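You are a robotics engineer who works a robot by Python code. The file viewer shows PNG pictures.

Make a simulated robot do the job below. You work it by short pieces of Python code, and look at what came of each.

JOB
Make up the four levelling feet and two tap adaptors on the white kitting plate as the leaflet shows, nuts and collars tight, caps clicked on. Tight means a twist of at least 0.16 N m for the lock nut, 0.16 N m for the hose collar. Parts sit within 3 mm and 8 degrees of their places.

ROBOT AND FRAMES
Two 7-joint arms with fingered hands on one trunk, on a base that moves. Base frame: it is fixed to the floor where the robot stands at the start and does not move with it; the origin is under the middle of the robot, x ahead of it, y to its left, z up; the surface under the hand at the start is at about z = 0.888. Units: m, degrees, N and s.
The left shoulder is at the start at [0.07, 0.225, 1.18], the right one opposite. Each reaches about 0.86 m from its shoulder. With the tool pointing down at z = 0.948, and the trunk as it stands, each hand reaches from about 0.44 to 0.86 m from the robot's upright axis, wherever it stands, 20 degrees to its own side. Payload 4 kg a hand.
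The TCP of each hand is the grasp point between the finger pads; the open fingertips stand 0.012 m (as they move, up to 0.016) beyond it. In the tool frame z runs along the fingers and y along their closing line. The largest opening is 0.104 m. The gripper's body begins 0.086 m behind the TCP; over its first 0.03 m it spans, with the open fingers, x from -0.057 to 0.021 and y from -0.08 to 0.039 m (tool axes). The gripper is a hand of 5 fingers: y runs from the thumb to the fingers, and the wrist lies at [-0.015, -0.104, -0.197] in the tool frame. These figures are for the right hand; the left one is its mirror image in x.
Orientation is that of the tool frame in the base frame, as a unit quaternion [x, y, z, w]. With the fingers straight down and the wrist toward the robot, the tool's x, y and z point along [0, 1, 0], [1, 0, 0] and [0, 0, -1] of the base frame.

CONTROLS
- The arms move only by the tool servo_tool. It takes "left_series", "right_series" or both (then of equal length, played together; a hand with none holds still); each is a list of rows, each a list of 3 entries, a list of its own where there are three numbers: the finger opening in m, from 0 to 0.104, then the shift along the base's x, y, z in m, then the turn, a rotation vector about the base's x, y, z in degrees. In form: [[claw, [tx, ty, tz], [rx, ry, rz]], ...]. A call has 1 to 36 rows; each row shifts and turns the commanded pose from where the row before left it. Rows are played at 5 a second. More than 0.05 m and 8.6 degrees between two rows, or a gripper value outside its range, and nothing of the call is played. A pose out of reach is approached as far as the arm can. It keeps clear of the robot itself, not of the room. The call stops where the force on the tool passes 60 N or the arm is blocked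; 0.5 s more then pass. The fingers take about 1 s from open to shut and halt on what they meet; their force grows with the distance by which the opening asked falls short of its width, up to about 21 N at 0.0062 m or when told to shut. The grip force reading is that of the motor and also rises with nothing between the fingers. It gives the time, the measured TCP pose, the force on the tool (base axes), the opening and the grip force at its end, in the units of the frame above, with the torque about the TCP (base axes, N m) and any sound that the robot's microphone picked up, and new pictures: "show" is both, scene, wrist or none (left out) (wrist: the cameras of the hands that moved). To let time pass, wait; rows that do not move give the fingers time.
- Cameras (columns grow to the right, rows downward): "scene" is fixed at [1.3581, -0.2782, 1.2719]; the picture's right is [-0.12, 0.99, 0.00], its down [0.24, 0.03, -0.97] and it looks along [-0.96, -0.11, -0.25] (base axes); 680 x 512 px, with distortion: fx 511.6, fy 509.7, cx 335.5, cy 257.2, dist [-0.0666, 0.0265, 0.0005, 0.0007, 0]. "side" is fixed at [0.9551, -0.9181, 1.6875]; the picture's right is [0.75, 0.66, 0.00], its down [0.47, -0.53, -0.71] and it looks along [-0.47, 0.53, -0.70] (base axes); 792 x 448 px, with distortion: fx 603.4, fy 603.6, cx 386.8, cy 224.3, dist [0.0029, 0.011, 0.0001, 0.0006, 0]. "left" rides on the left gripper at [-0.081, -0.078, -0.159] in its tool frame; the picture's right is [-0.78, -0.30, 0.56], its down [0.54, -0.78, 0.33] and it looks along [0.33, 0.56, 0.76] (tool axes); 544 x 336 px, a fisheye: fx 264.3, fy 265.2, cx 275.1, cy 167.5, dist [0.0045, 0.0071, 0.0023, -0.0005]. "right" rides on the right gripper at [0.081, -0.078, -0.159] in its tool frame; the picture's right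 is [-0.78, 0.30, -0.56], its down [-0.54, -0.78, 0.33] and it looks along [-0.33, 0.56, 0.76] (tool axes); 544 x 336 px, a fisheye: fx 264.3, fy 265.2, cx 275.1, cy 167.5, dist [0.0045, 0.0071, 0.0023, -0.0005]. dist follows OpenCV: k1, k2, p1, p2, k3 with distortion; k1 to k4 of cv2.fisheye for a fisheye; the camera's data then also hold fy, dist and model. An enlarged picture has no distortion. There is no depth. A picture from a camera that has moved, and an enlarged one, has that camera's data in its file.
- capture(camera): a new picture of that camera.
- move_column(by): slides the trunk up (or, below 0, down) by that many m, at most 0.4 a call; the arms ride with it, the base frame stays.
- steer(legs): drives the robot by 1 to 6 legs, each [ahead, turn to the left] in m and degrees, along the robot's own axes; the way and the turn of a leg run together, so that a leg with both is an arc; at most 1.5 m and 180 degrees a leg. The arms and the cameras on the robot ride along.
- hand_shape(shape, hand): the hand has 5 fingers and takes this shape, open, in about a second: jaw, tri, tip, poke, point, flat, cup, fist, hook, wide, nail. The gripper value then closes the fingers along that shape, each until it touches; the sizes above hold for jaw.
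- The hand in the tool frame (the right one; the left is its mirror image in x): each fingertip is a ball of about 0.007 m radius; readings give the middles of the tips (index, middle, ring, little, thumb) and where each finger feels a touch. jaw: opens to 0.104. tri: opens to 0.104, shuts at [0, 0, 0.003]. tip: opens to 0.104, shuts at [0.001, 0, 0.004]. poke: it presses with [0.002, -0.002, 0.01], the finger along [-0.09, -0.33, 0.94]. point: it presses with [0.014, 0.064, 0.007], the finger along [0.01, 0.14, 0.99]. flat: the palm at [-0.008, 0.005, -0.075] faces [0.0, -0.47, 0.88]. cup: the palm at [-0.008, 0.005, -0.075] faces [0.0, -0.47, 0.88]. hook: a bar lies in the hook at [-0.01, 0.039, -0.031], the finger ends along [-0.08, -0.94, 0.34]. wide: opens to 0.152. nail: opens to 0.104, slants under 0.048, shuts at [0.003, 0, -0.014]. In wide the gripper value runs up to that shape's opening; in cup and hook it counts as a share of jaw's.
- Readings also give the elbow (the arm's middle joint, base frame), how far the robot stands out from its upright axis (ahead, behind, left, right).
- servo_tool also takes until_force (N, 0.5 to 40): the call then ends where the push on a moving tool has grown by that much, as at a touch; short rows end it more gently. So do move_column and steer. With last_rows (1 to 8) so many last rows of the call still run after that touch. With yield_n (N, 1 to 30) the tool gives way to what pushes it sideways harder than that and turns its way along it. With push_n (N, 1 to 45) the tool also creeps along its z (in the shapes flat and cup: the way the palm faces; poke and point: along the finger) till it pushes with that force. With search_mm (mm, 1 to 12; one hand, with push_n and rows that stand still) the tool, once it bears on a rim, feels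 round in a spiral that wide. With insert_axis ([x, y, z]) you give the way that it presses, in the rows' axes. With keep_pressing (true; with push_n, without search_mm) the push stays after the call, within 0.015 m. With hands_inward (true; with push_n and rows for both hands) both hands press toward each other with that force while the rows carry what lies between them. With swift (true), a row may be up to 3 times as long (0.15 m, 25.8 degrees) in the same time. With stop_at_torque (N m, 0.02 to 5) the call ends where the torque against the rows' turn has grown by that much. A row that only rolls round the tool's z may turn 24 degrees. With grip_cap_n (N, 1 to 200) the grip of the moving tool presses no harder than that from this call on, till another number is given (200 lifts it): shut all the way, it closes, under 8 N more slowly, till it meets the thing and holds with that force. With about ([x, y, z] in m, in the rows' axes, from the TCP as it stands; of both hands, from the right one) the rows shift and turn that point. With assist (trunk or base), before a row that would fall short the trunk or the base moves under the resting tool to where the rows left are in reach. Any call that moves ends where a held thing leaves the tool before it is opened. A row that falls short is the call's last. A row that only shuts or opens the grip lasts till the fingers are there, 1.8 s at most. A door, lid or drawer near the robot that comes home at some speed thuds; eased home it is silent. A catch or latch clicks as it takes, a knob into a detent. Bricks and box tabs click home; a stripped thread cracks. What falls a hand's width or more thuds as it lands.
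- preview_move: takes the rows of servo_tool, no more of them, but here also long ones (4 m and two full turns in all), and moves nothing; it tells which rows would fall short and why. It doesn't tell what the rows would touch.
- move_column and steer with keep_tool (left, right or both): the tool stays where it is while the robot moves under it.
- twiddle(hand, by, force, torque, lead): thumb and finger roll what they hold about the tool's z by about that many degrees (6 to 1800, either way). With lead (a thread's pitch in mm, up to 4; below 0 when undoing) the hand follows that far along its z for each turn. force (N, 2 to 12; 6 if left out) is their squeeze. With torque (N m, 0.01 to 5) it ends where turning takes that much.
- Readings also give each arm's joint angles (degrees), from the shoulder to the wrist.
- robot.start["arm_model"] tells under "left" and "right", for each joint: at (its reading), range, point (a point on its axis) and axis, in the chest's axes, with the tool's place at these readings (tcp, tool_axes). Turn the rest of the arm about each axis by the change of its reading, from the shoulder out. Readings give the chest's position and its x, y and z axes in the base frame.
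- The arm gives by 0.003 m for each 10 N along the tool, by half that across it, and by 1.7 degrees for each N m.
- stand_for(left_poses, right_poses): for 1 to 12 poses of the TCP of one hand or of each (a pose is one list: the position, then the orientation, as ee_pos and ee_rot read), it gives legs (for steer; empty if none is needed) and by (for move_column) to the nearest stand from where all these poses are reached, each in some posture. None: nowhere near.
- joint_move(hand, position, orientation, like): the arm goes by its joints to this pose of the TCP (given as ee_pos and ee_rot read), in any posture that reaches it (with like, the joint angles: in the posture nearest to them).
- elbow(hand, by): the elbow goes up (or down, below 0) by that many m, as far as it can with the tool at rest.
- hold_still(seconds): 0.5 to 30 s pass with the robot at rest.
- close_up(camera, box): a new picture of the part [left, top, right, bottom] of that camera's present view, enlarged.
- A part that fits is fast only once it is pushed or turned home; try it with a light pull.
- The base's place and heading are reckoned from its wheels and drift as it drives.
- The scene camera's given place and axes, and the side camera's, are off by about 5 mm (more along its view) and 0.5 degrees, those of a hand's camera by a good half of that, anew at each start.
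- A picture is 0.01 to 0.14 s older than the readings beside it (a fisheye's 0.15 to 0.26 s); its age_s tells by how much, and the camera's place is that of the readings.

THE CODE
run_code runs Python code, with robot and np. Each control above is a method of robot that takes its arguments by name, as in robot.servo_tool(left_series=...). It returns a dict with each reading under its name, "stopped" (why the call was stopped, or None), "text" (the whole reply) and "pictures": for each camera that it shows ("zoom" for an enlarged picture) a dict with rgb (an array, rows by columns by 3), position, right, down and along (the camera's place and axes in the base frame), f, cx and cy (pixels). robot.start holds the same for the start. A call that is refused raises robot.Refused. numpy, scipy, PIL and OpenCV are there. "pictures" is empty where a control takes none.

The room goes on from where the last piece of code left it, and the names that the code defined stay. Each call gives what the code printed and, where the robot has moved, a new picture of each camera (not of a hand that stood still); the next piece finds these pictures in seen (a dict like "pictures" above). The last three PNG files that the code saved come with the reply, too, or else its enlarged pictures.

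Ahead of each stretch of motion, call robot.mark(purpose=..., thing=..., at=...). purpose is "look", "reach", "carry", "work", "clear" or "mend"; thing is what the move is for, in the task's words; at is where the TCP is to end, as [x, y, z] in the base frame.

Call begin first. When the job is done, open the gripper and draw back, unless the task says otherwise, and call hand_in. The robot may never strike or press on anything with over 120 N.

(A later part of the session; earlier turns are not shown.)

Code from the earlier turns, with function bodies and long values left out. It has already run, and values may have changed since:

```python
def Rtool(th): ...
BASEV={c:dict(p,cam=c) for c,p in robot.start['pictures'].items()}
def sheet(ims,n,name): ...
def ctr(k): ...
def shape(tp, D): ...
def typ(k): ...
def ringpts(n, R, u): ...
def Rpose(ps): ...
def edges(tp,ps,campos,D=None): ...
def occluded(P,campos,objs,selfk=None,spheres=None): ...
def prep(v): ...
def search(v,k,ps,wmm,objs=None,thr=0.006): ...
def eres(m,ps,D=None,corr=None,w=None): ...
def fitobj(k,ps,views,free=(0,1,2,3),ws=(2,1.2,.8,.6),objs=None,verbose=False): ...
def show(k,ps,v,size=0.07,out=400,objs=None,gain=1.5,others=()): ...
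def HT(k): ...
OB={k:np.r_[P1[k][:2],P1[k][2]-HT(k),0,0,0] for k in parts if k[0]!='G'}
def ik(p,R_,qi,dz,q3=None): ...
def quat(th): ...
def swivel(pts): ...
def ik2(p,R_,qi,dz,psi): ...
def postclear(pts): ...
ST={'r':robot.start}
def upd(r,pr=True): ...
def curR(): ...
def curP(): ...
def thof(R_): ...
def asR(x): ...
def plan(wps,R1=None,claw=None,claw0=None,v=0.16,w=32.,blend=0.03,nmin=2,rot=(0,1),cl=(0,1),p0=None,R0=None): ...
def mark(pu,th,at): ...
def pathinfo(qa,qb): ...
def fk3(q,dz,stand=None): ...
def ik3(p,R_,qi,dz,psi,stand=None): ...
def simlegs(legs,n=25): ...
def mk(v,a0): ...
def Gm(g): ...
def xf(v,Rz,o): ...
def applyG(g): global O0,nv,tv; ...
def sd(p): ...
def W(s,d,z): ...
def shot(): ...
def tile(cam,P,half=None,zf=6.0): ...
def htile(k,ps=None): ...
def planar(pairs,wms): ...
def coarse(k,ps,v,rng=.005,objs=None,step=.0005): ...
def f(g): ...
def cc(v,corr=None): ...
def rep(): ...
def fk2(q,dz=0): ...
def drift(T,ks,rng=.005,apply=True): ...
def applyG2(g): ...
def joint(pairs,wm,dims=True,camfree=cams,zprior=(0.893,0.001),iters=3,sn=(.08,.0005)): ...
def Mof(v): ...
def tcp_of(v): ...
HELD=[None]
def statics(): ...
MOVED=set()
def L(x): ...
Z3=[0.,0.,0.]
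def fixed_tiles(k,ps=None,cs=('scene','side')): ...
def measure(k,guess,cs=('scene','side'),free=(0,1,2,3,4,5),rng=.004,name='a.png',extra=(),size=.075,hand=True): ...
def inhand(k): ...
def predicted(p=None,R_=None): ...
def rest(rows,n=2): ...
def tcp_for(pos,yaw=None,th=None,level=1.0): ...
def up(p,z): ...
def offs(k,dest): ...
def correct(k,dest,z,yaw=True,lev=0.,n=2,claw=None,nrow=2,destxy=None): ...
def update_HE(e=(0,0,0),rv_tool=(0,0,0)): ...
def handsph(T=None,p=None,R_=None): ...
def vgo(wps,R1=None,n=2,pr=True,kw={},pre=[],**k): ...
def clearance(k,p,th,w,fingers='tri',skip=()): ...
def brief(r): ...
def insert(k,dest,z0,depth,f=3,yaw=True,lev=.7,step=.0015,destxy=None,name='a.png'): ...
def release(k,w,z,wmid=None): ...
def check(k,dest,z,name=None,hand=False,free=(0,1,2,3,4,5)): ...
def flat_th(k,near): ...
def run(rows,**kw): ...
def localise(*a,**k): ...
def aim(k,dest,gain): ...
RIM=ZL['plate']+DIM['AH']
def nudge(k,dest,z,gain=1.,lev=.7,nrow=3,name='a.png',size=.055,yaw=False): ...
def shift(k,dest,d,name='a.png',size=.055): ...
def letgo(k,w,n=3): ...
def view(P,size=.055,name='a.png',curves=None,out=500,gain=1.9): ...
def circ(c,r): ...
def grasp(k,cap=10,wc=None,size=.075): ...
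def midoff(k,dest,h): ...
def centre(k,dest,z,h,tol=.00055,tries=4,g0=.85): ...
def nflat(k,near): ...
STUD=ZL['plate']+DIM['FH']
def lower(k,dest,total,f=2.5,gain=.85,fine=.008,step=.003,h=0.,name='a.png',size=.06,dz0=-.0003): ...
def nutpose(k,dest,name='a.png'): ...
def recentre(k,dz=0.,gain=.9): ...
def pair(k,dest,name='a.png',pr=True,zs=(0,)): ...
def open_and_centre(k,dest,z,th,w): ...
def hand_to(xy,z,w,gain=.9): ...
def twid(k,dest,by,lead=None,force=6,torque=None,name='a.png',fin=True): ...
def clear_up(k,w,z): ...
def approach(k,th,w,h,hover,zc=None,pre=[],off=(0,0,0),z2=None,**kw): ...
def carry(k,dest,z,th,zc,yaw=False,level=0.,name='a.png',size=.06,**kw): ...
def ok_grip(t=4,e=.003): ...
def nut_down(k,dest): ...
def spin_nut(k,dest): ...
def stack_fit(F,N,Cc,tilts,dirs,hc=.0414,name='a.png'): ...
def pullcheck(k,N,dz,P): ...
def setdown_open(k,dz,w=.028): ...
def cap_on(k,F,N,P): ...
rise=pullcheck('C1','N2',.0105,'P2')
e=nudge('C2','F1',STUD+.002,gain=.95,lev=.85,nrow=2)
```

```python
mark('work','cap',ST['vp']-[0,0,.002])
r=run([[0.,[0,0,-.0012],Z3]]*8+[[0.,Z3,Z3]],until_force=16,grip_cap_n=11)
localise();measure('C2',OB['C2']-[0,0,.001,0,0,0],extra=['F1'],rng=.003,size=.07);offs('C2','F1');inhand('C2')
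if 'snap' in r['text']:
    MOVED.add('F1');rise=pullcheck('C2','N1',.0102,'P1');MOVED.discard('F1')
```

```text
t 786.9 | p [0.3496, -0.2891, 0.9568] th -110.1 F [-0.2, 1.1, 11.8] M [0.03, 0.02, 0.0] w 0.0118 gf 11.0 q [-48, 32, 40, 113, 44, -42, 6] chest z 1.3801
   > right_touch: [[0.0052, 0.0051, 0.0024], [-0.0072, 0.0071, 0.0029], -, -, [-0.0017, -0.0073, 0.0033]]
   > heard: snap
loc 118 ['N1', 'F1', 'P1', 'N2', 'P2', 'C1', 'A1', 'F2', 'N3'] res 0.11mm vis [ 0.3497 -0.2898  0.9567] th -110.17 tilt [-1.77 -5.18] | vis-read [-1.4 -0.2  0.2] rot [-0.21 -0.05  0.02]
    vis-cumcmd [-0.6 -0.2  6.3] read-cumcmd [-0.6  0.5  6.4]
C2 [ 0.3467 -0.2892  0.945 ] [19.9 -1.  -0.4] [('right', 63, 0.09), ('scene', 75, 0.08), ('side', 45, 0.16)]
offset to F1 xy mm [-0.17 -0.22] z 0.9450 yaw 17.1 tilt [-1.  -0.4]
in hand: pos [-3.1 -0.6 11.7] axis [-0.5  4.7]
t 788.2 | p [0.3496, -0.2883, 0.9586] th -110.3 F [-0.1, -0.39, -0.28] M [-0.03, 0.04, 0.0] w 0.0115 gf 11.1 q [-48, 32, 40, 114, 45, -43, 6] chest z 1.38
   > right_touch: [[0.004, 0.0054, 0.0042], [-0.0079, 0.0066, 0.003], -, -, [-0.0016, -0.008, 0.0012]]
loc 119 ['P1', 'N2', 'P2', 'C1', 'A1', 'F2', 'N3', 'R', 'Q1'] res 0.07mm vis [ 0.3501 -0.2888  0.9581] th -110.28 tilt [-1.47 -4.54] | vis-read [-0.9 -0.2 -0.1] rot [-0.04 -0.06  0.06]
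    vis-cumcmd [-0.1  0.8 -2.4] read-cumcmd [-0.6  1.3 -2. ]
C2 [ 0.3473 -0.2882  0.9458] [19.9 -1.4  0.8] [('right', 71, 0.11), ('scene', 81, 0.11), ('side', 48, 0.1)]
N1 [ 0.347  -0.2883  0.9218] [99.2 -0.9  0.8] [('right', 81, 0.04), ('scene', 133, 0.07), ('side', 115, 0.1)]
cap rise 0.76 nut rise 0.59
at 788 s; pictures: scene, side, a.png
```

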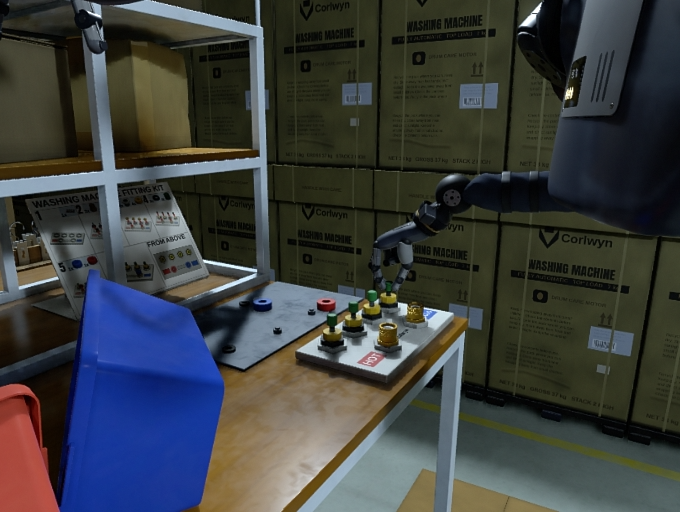

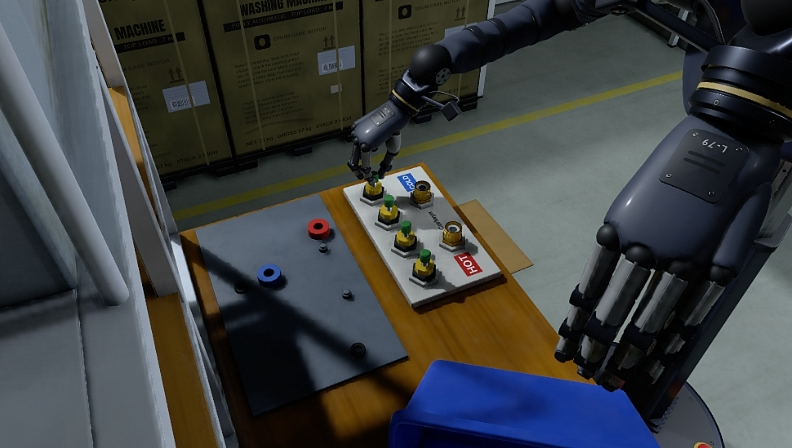

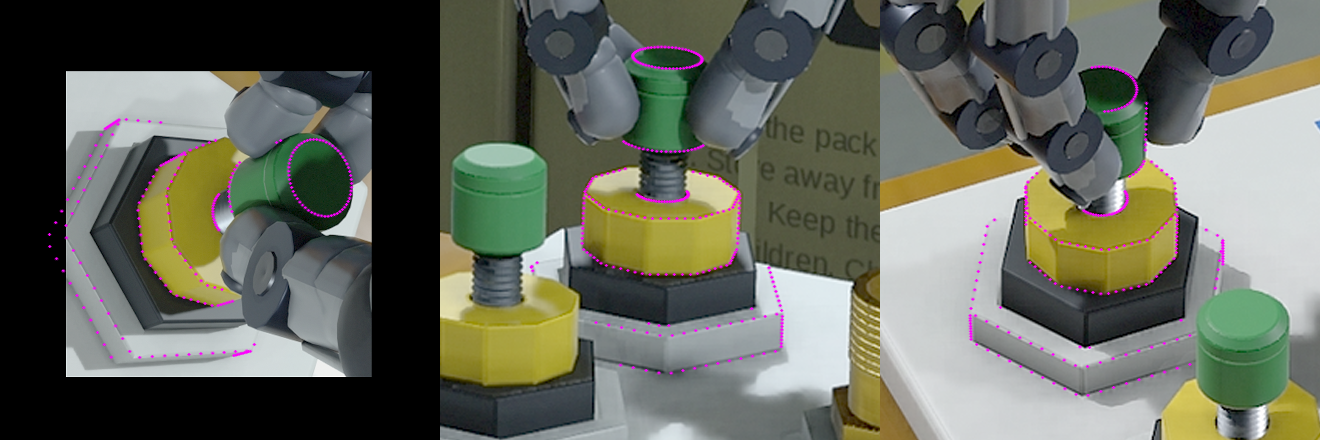

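```python
for th in (-70,-150,-160,-170):
    pv=robot.preview_move(right_series=plan([up(ST['vp'],.995),OB['W1'][:3]+[0,0,.005]],th,p0=ST['vp'],R0=ST['vR']));print(th,pv['text'][:60].replace('\n',' '),clearance('W1',OB['W1'][:3]+[0,0,.011],th,.036,'tip'))
setdown_open('C2',.0012)
p0=ST['vp'].copy();R0=ST['vR'].copy()
run(plan([up(p0,.997)],p0=p0,R0=R0,v=.14,claw0=.028),pr=False)
mark('reach','washer',OB['W1'][:3]+[0,0,.004])
upd(robot.hand_shape(shape='nail',hand='right'),pr=False);ST['claw']=.102;ST['vp'],ST['vR']=up(p0,.997),R0
print(ST['r']['right_fingertips'],ST['r']['right_grip_width'])
approach('W1',-160,.033,.004,.028,zc=.997)
print(ST['r']['right_fingertips'])
check('C2','F1',.9452,free=(0,1,2,4,5))
view(OB['W1'][:3]+[0,0,.018],.10)
```

```text
-70 right hand would fall short: row 17 (row 17: the arm is stre [(np.float64(5.1), 'B'), (np.float64(42.8), 'rail'), (np.float64(113.2), 'G1')]
-150 every row is in reach right fingertips at the last pose, as  [(np.float64(3.6), 'B'), (np.float64(35.0), 'rail'), (np.float64(119.6), 'G1')]
-160 every row is in reach right fingertips at the last pose, as  [(np.float64(8.5), 'B'), (np.float64(38.2), 'rail'), (np.float64(121.6), 'G1')]
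-170 every row is in reach right fingertips at the last pose, as  [(np.float64(13.6), 'B'), (np.float64(42.1), 'rail'), (np.float64(119.5), 'G1')]
[[0.0003, 0.0566, 0.0034], [-0.0081, -0.003, -0.0441], [-0.0253, -0.0069, -0.0563], [-0.0377, -0.008, -0.0615], [0.0002, -0.0574, 0.0016]] 0.0936
t 796.1 | p [0.3249, -0.5969, 0.9261] th -159.8 F [0.12, -0.27, -0.24] M [0.0, 0.01, -0.02] w 0.0342 gf 0.0 q [34, 27, 1, 52, -10, -68, 59] chest z 1.38
loc 120 ['W1', 'B'] res 0.04mm vis [ 0.3246 -0.5966  0.9264] th -159.94 tilt [0.12 0.28] | vis-read [-1.4  0.8 -1.3] rot [ 0.1  -0.06 -0.01]
    vis-cumcmd [-3.   0.7 -1.1] read-cumcmd [-2.7  0.4 -1.4]
hover err [-2.9 -0.1  1.3]
[[0.0018, 0.0242, -0.0142], [-0.0089, -0.0035, -0.0474], [-0.025, -0.0072, -0.0551], [-0.0359, -0.0078, -0.0625], [0.0012, -0.0248, -0.0147]]
C2 [ 0.3472 -0.289   0.9452] [19.9  0.8  0.2] [('scene', 108, 0.07), ('side', 28, 0.33)]
offset to F1 xy mm [0.41 0.02] z 0.9452 yaw 17.1 tilt [0.8 0.2]
at 796 s; pictures: scene, right, side, a.png
```

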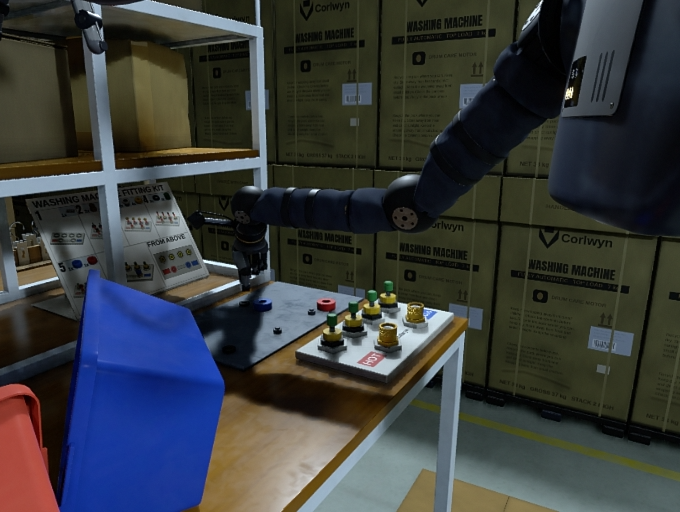

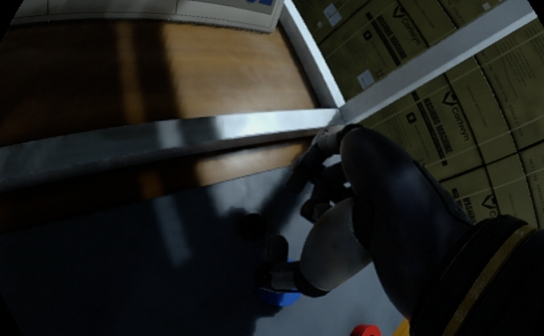

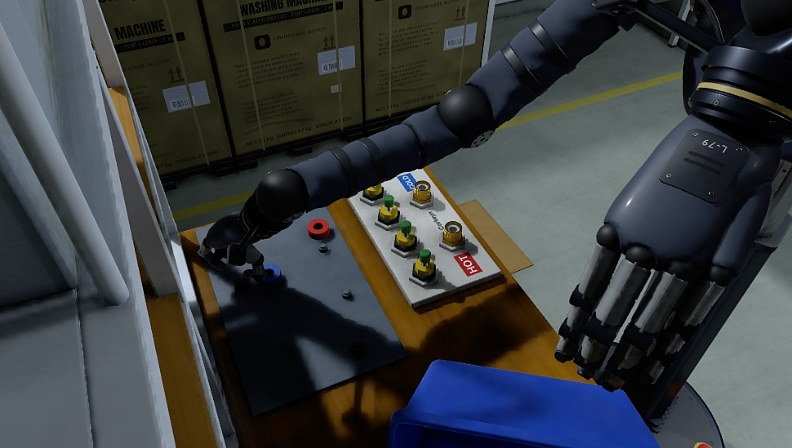

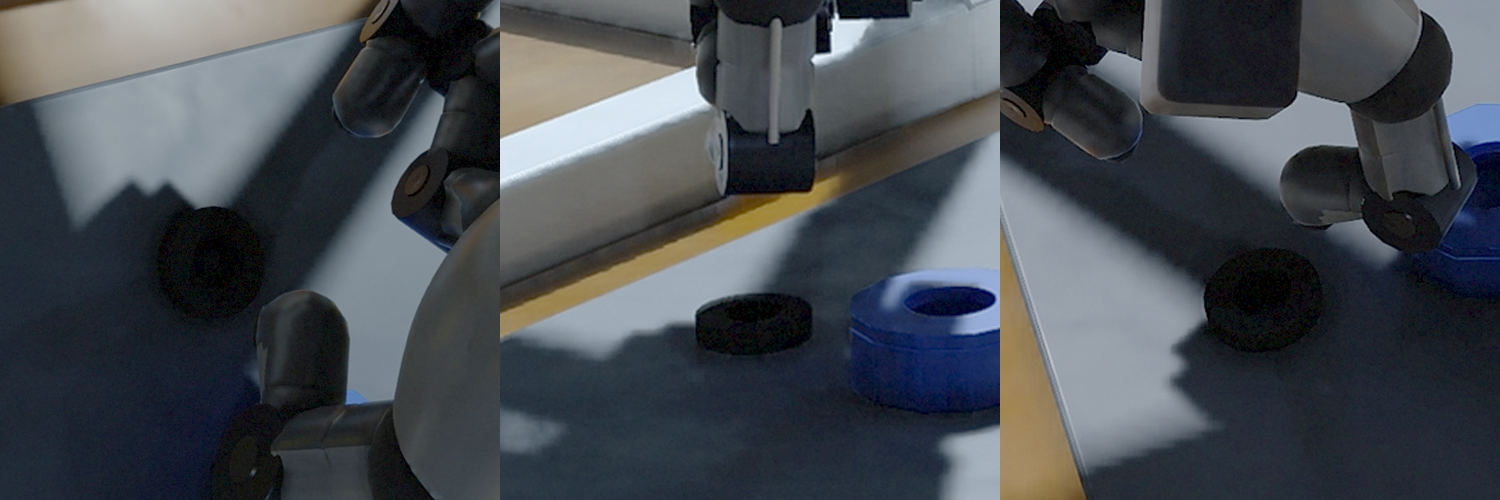

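```python
NOFF=np.array([.0015,-.0003,0])
tg=np.r_[OB['W1'][:2],.8925]-Rtool(-160)@NOFF
mark('reach','washer',tg-[0,0,.005])
vgo([up(tg,.91),tg],v=.08,n=2);localise();print((ST['vp']-tg)*1e3)
view(OB['W1'][:3]+[0,0,.006],.085,gain=2.6)
```

```text
t 797.4 | p [0.3287, -0.5958, 0.8924] th -159.8 F [-0.13, -0.22, -0.32] M [-0.01, 0.01, -0.01] w 0.0342 gf 0.0 q [35, 26, 0, 45, -11, -63, 62] chest z 1.38
loc 121 ['W1', 'B'] res 0.05mm vis [ 0.3272 -0.5971  0.8927] th -159.94 tilt [0.11 0.3 ] | vis-read [-3.1 -1.7 -1.3] rot [ 0.08 -0.06  0.04]
    vis-cumcmd [-2.5 -1.2 -0.9] read-cumcmd [-1.   0.1 -1.2]
[ 0.5502 -1.8895  0.181 ]
at 797 s; pictures: scene, right, side, a.png
```

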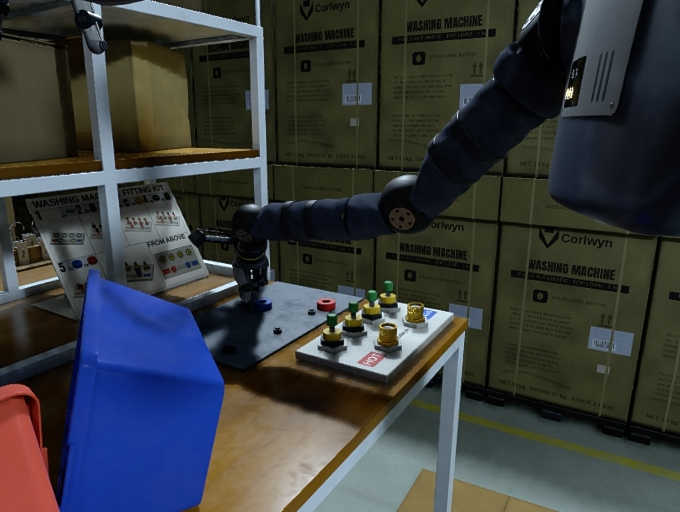

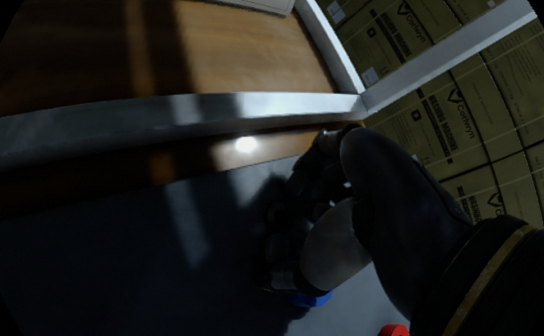

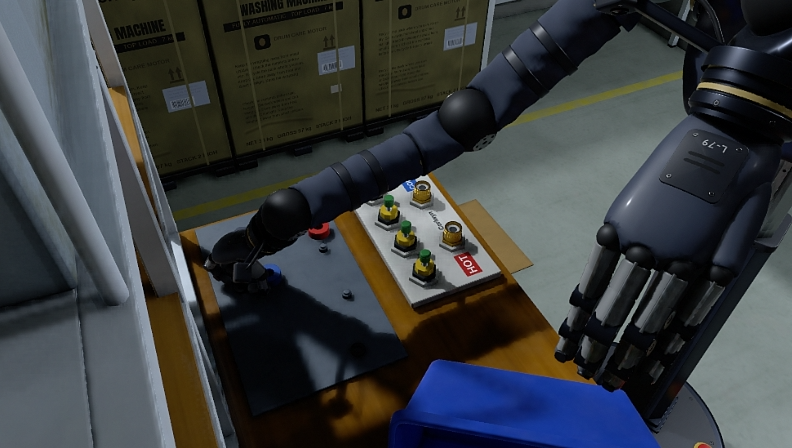

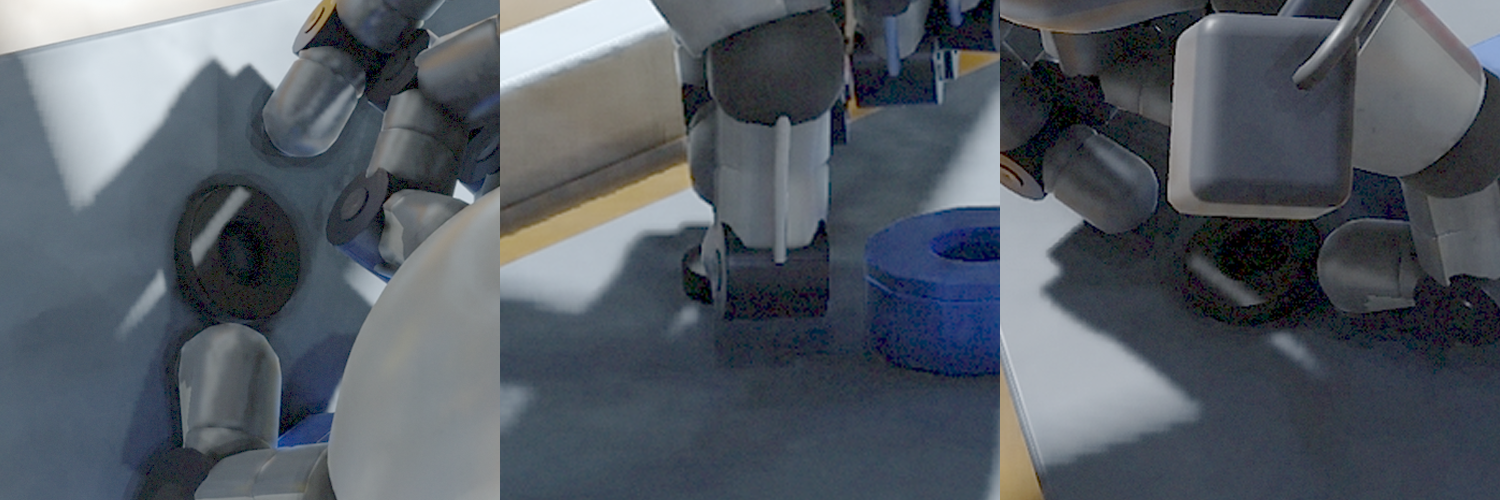

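```python
print(ST['r']['right_fingertips'])
def ballcurves(T,cams=('right',),r=.0072):
    cs=[]
    for t in T:
        P=ST['vp']+ST['vR']@np.array(t);v=P-cc(BASEV['right'])['position'];v/=np.linalg.norm(v);a=np.cross(v,[0,0,1]);a/=np.linalg.norm(a);b=np.cross(v,a)
        cs.append(np.array([P+r*(a*np.cos(q)+b*np.sin(q)) for q in np.linspace(0,2*np.pi,40)]))
    return cs
Tn=[[.0015,.0243,-.0143],[.0015,-.0247,-.0146]]
_=view(OB['W1'][:3]+[0,0,.008],.075,gain=2.6,out=640,curves=ballcurves(Tn)+[circ(OB['W1'][:3]+[0,0,.005],.0115)])
```

```text
[[0.0018, 0.0242, -0.0142], [-0.0089, -0.0035, -0.0474], [-0.025, -0.0072, -0.0551], [-0.0359, -0.0078, -0.0625], [0.0012, -0.0248, -0.0147]]
at 797 s; pictures: a.png
```

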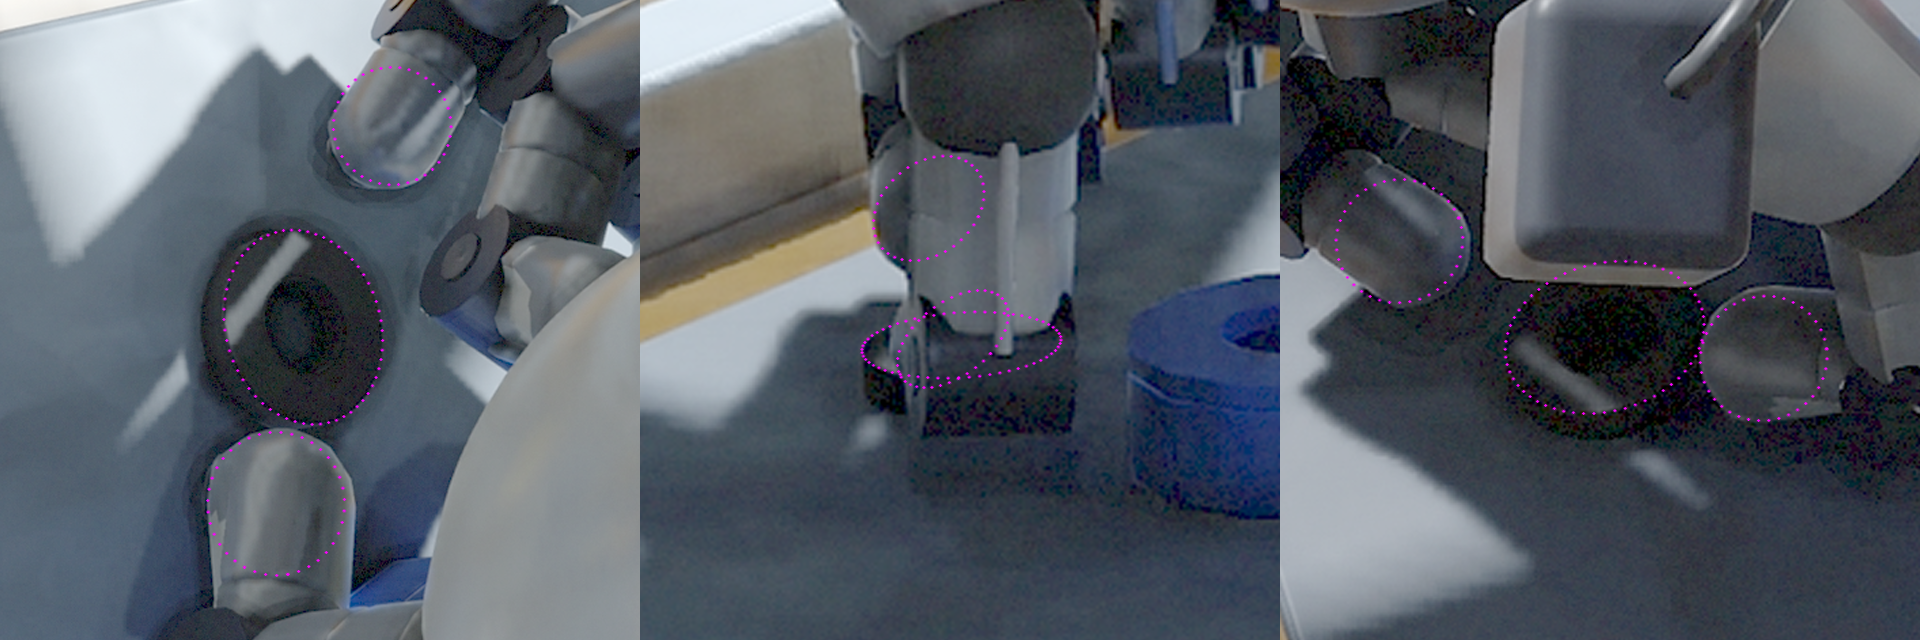

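```python
NOFF=np.array([.0019,-.0003,0]);Tn=[[.0015,.0243,-.0143],[.0015,-.0247,-.0146]]
def nails_down(k):
    e=(OB[k][:2]-(ST['vp']+ST['vR']@NOFF)[:2])*.9
    r=run([[.033,L(np.r_[e/2,-.001]),Z3]]*2+[[.033,[0,0,-.0015],Z3]]*6+[[.033,Z3,Z3]],until_force=2.5);localise()
    e=ST['vR'].T@(np.r_[OB[k][:2],0]-(ST['vp']+ST['vR']@NOFF)*[1,1,0]);print('washer in tool xy',(e*1e3).round(1));return e
e=nails_down('W1')
_=view(OB['W1'][:3]+[0,0,.008],.075,gain=2.6,out=560,curves=ballcurves(Tn)+[circ(OB['W1'][:3]+[0,0,.005],.0115)])
```

```text
t 799.4 | p [0.3279, -0.5927, 0.8875] th -159.8 F [0.0, -0.3, 2.5] M [-0.02, 0.07, 0.02] w 0.033 gf 0.0 q [34, 26, 0, 45, -12, -62, 62] chest z 1.38
   > right_touch: [[0.0059, 0.0186, -0.0072], -, -, -, -]
   > stopped in row 7 (right hand): the force on the tool changed by as much as was asked; the commanded pose now lies on the row's line, as far along as the tool got
loc 122 ['W1', 'B'] res 0.05mm vis [ 0.3276 -0.5943  0.887 ] th -159.87 tilt [0.02 0.07] | vis-read [-1.2 -1.6 -2. ] rot [-0.03 -0.02  0.04]
    vis-cumcmd [0. 0. 0.] read-cumcmd [0.3 1.6 0.5]
washer in tool xy [ 0.2  1.1 -0. ]
at 799 s; pictures: scene, right, side, a.png
```

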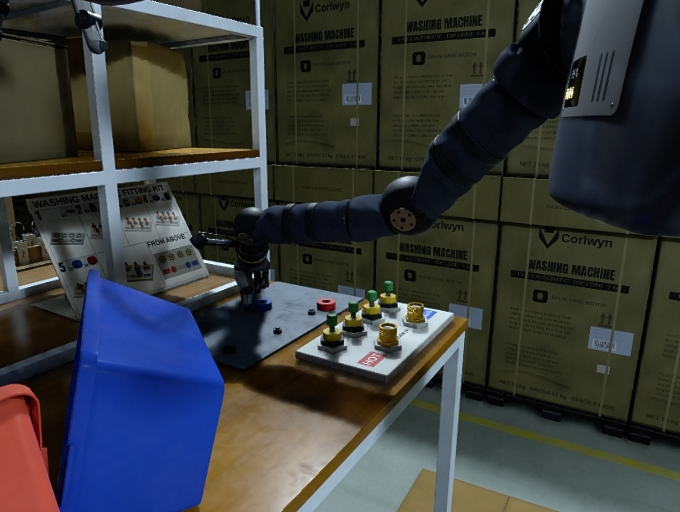

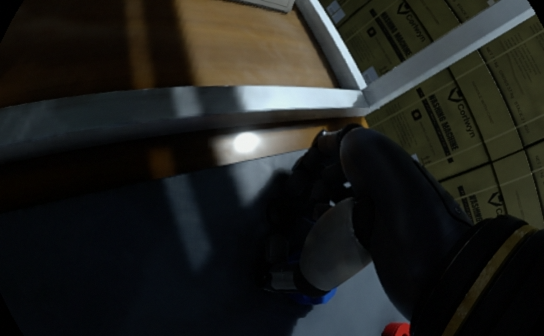

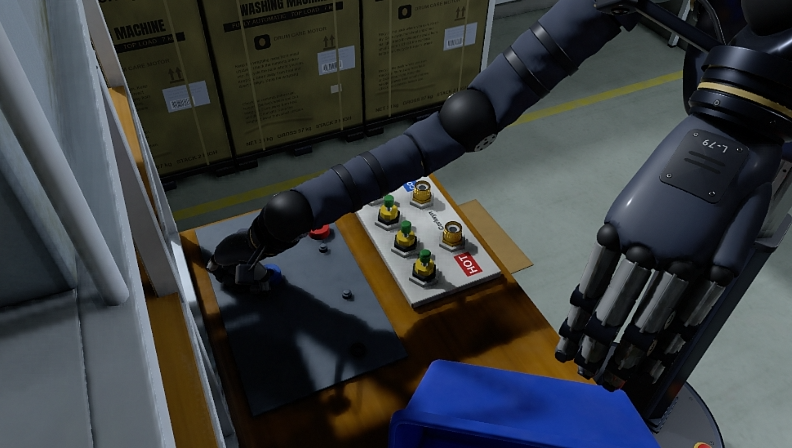

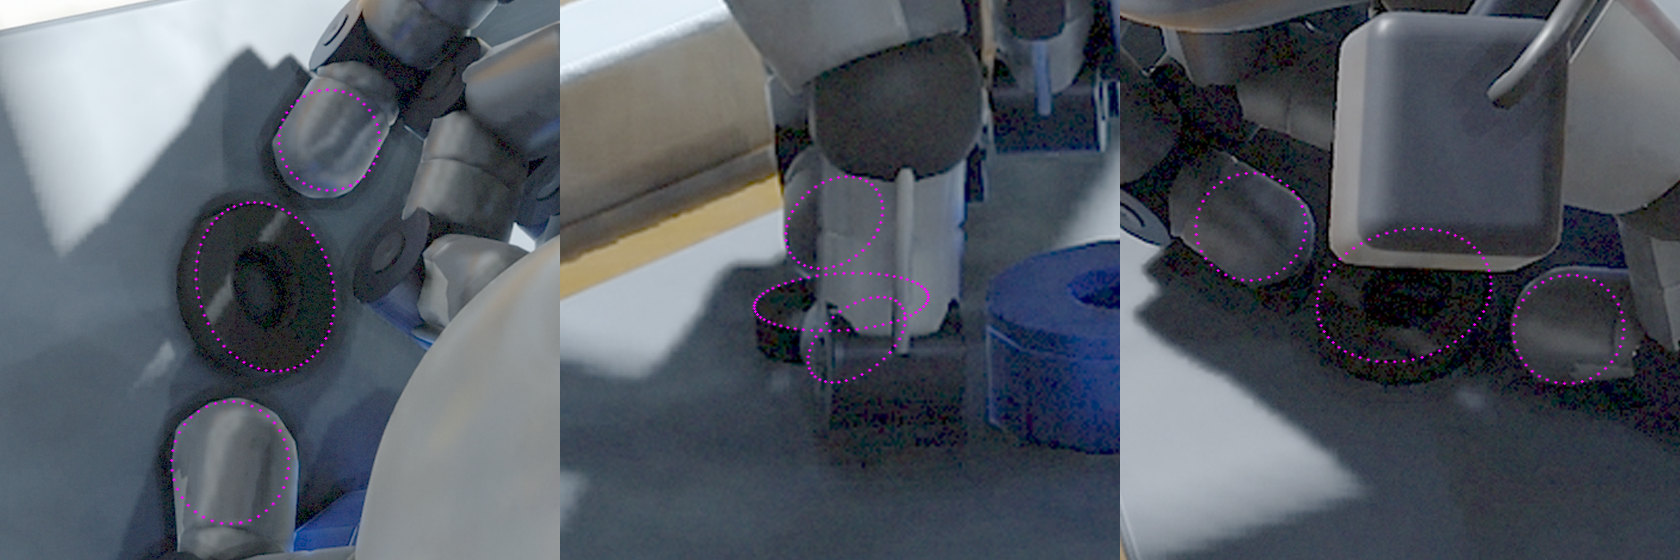

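```python
def nail_pick(k):
    mark('reach','washer',ST['vp'])
    r=run([[0.,Z3,Z3]],grip_cap_n=5,push_n=3);print(r['right_fingertips'])
    HELD[0]=k;MOVED.add(k);localise();measure(k,OB[k],rng=.003,size=.06);inhand(k)
nail_pick('W1')
```

```text
t 800.9 | p [0.3311, -0.5934, 0.8863] th -159.8 F [1.6, 1.5, 2.8] M [0.0, -0.03, 0.03] w 0.0178 gf 5.2 q [34, 26, 0, 45, -12, -62, 62] chest z 1.3783
   > right_touch: [[0.0006, 0.0096, -0.0117], -, -, -, [0.0002, -0.0115, -0.0082]]
[[0.0031, 0.0149, -0.015], [-0.0089, -0.0039, -0.0509], [-0.0252, -0.0073, -0.0585], [-0.0355, -0.008, -0.0648], [0.0025, -0.0168, -0.0148]]
loc 123 ['B'] res 0.04mm vis [ 0.3295 -0.5956  0.888 ] th -159.84 tilt [ 0.16 -0.01] | vis-read [-0.7 -2.1  0.6] rot [-0.06 -0.1   0.01]
    vis-cumcmd [0. 0. 0.] read-cumcmd [ 1.6  2.2 -1.7]
W1 [ 0.3295 -0.5963  0.8916] [-3.5 -0.6  0.3] [('right', 102, 0.09), ('scene', 59, 0.44), ('side', 52, 0.38)]
in hand: pos [ 0.6  0.3 -3.6] axis [-0.4 -0.6]
at 801 s; pictures: scene, right, side, a.png
```

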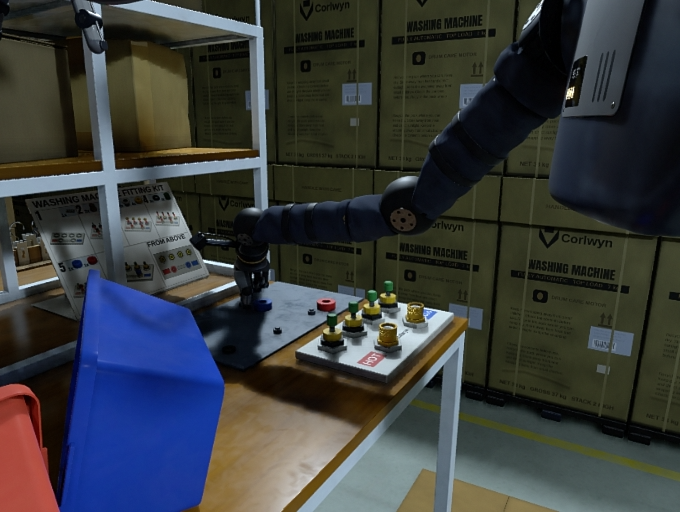

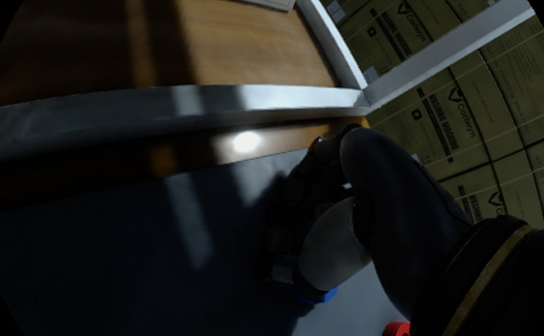

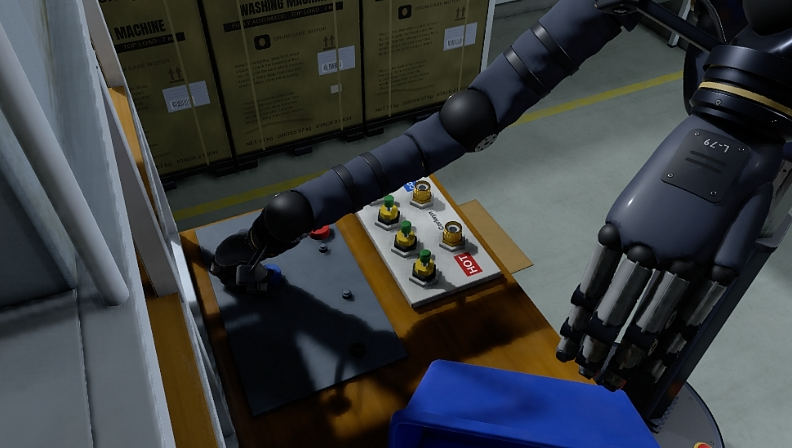

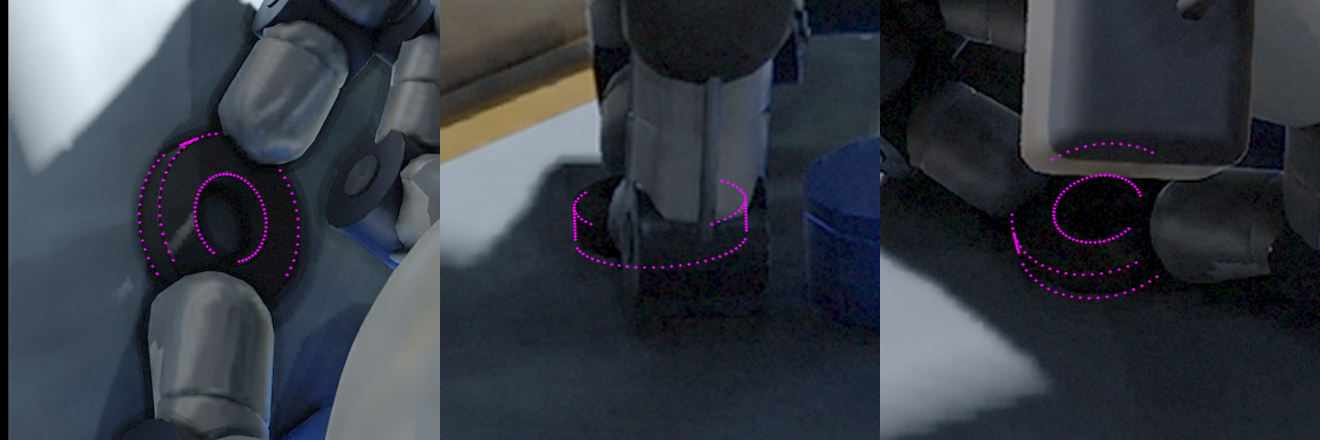

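```python
mark('carry','washer',np.r_[OB['A1'][:2],.94])
ST['ih']=(np.array([.001,0,-.0055]),ST['ih'][1])
r=run(rest([[0.,[0,0,.004],Z3]]+[[0.,[0,0,.008],Z3]]*3,2));print(r['right_fingertips']);localise();measure('W1',predicted(),rng=.003,size=.06);inhand('W1')
```

```text
t 802.2 | p [0.3299, -0.5945, 0.9153] th -159.8 F [-0.26, -0.3, 0.2] M [0.0, -0.02, -0.02] w 0.0162 gf 4.5 q [33, 26, 2, 52, -10, -67, 60] chest z 1.3786
   > right_touch: [[0.003, 0.0102, -0.0094], -, -, -, [0.0012, -0.0125, -0.0095]]
[[0.0031, 0.0149, -0.015], [-0.0096, -0.0037, -0.0574], [-0.0244, -0.0059, -0.0624], [-0.0367, -0.0053, -0.0692], [0.0025, -0.0168, -0.0148]]
loc 124 ['B'] res 0.06mm vis [ 0.3312 -0.5984  0.9207] th -159.88 tilt [0.15 0.17] | vis-read [ 0.6 -5.1  5.8] rot [-0.03  0.   -0.02]
    vis-cumcmd [ 1.7 -2.8  4.7] read-cumcmd [ 0.4  1.1 -0.7]
W1 [ 0.3311 -0.5997  0.9238] [-3.5  2.7  2. ] [('right', 103, 0.08), ('scene', 38, 0.31), ('side', 39, 0.41)]
in hand: pos [ 1.2  0.5 -3.1] axis [ 3.1 -1.2]
at 802 s; pictures: scene, right, side, a.png
```

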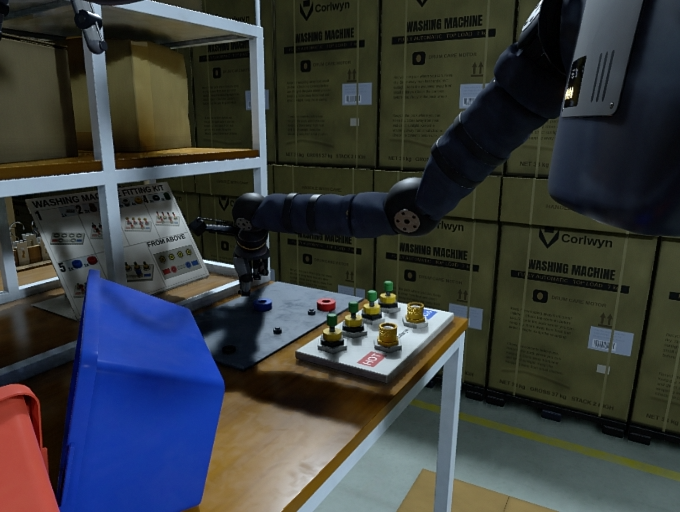

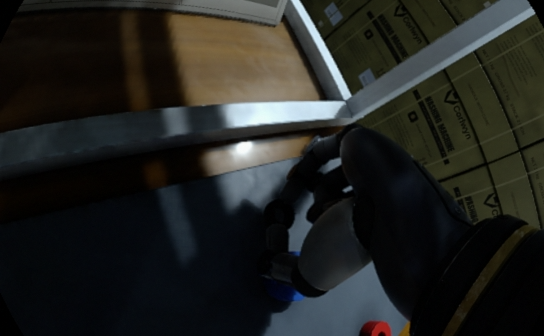

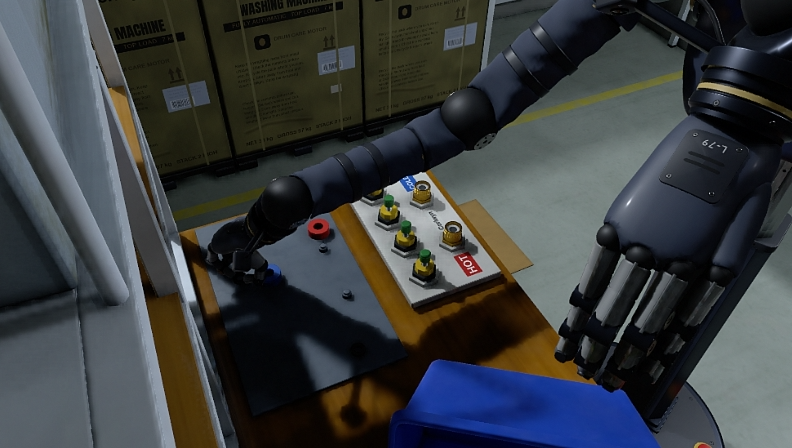

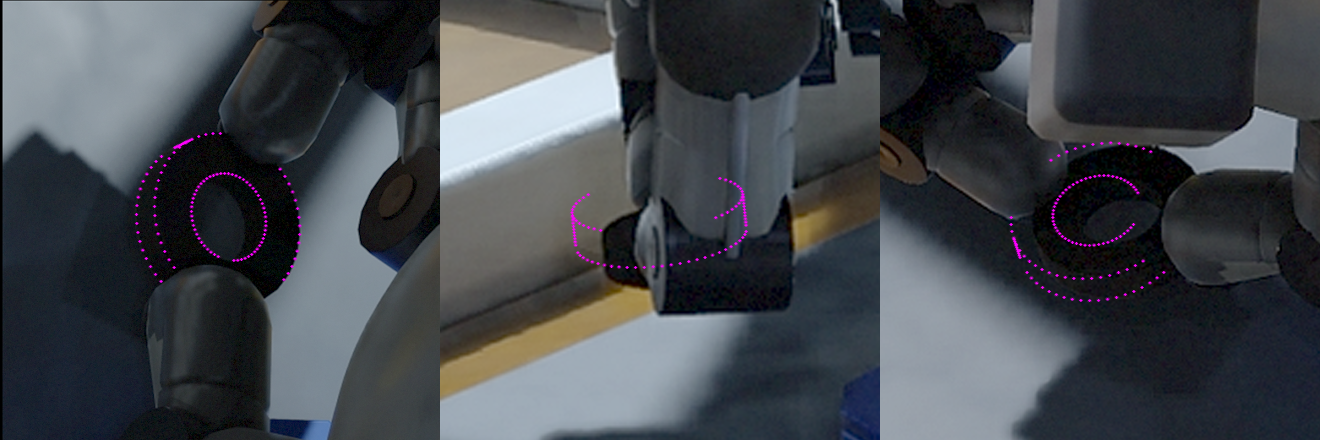

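```python
ST['vp']=np.array([.3293,-.5955,.9155]);ST['ih']=(np.array([.001,.0003,-.0045]),ST['ih'][1])
carry('W1','A1',RIM+.006,-118,.976,level=0.,v=.16)
print(ST['r']['right_fingertips'])
```

```text
t 806.9 | p [0.4229, -0.2333, 0.9422] th -118.2 F [0.23, 0.01, -0.13] M [-0.01, 0.03, -0.03] w 0.0163 gf 4.9 q [-53, 19, 35, 127, 26, -50, 20] chest z 1.3788
   > right_touch: [[0.0014, 0.0093, -0.009], -, -, -, [0.0011, -0.0109, -0.0092]]
loc 125 ['A1', 'Q1', 'N2', 'P2', 'C1', 'P1', 'A2', 'F2', 'N3'] res 0.10mm vis [ 0.4222 -0.2347  0.9416] th -118.27 tilt [ 0.01 -0.37] | vis-read [-1.5  0.6 -1. ] rot [-0.22 -0.21  0.05]
    vis-cumcmd [-0.4  1.  -2.7] read-cumcmd [ 0.2  2.3 -2.1]
W1 [ 0.4245 -0.2351  0.9464] [38.1  2.5  4.3] [('right', 112, 0.09), ('scene', 121, 0.1), ('side', 113, 0.11)]
in hand: pos [ 2.2 -0.7 -4.8] axis [5.2 0.5]
offset to A1 xy mm [1.34 1.2 ] z 0.9464 yaw -27.9 tilt [2.5 4.3]
[[0.0031, 0.0149, -0.015], [-0.0096, -0.0037, -0.0574], [-0.0252, -0.0037, -0.0644], [-0.0367, -0.0053, -0.0692], [0.0025, -0.0168, -0.0148]]
at 807 s; pictures: scene, right, side, a.png
```

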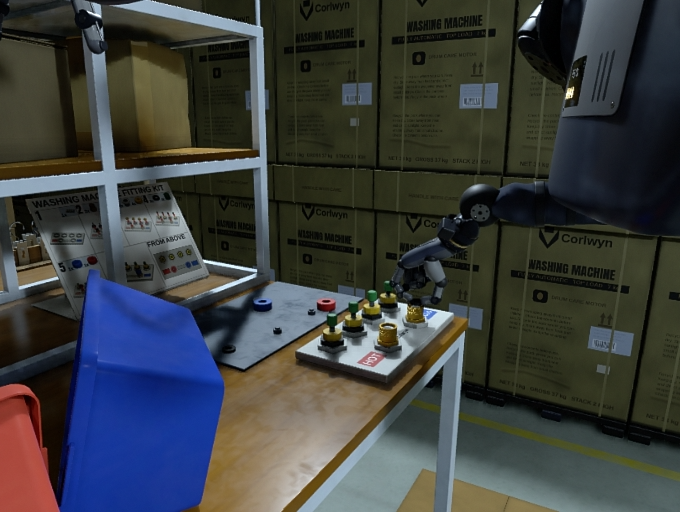

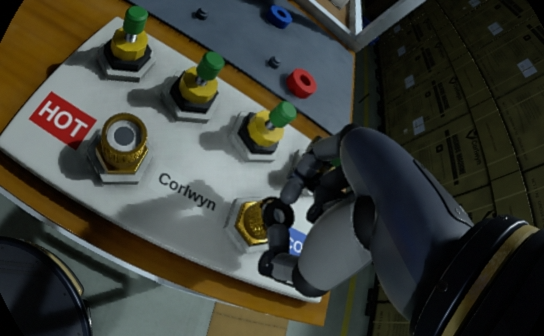

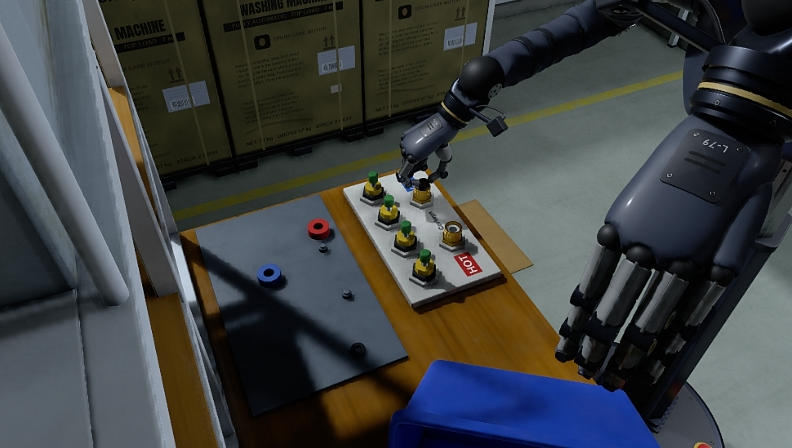

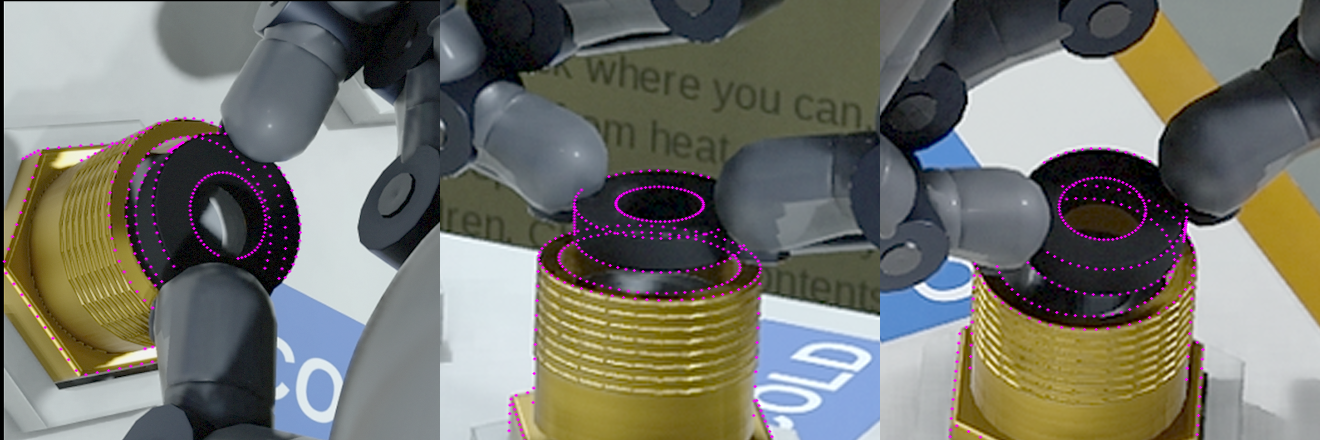

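```python
e=nudge('W1','A1',RIM+.0015,gain=.9,lev=.75,nrow=2)
print(midoff('W1','A1',.0025)*1e3)
```

```text
t 807.8 | p [0.4217, -0.2349, 0.9399] th -118.2 F [-0.11, -0.15, 0.1] M [-0.03, 0.01, 0.0] w 0.0163 gf 5.0 q [-54, 21, 36, 125, 32, -46, 20] chest z 1.3788
   > right_touch: [[0.0011, 0.0093, -0.0095], -, -, -, [-0.0004, -0.0119, -0.009]]
loc 126 ['A1', 'Q1', 'N2', 'P2', 'C1', 'F2', 'A2', 'P1', 'N3'] res 0.11mm vis [ 0.4209 -0.236   0.9398] th -118.32 tilt [ 2.93 -2.32] | vis-read [-1.7 -0.2 -1. ] rot [-0.22  0.18  0.03]
    vis-cumcmd [-0.8  0.9 -1.8] read-cumcmd [-0.   2.  -1.7]
W1 [ 0.4229 -0.2362  0.9445] [38.   0.7  1.4] [('right', 112, 0.08), ('scene', 127, 0.09), ('side', 115, 0.11)]
in hand: pos [ 2.2 -0.7 -4.6] axis [5.3 0.6]
offset to A1 xy mm [-0.31  0.03] z 0.9445 yaw -27.9 tilt [0.7 1.4]
[-0.2513 -0.0017]
at 808 s; pictures: scene, right, side, a.png
```

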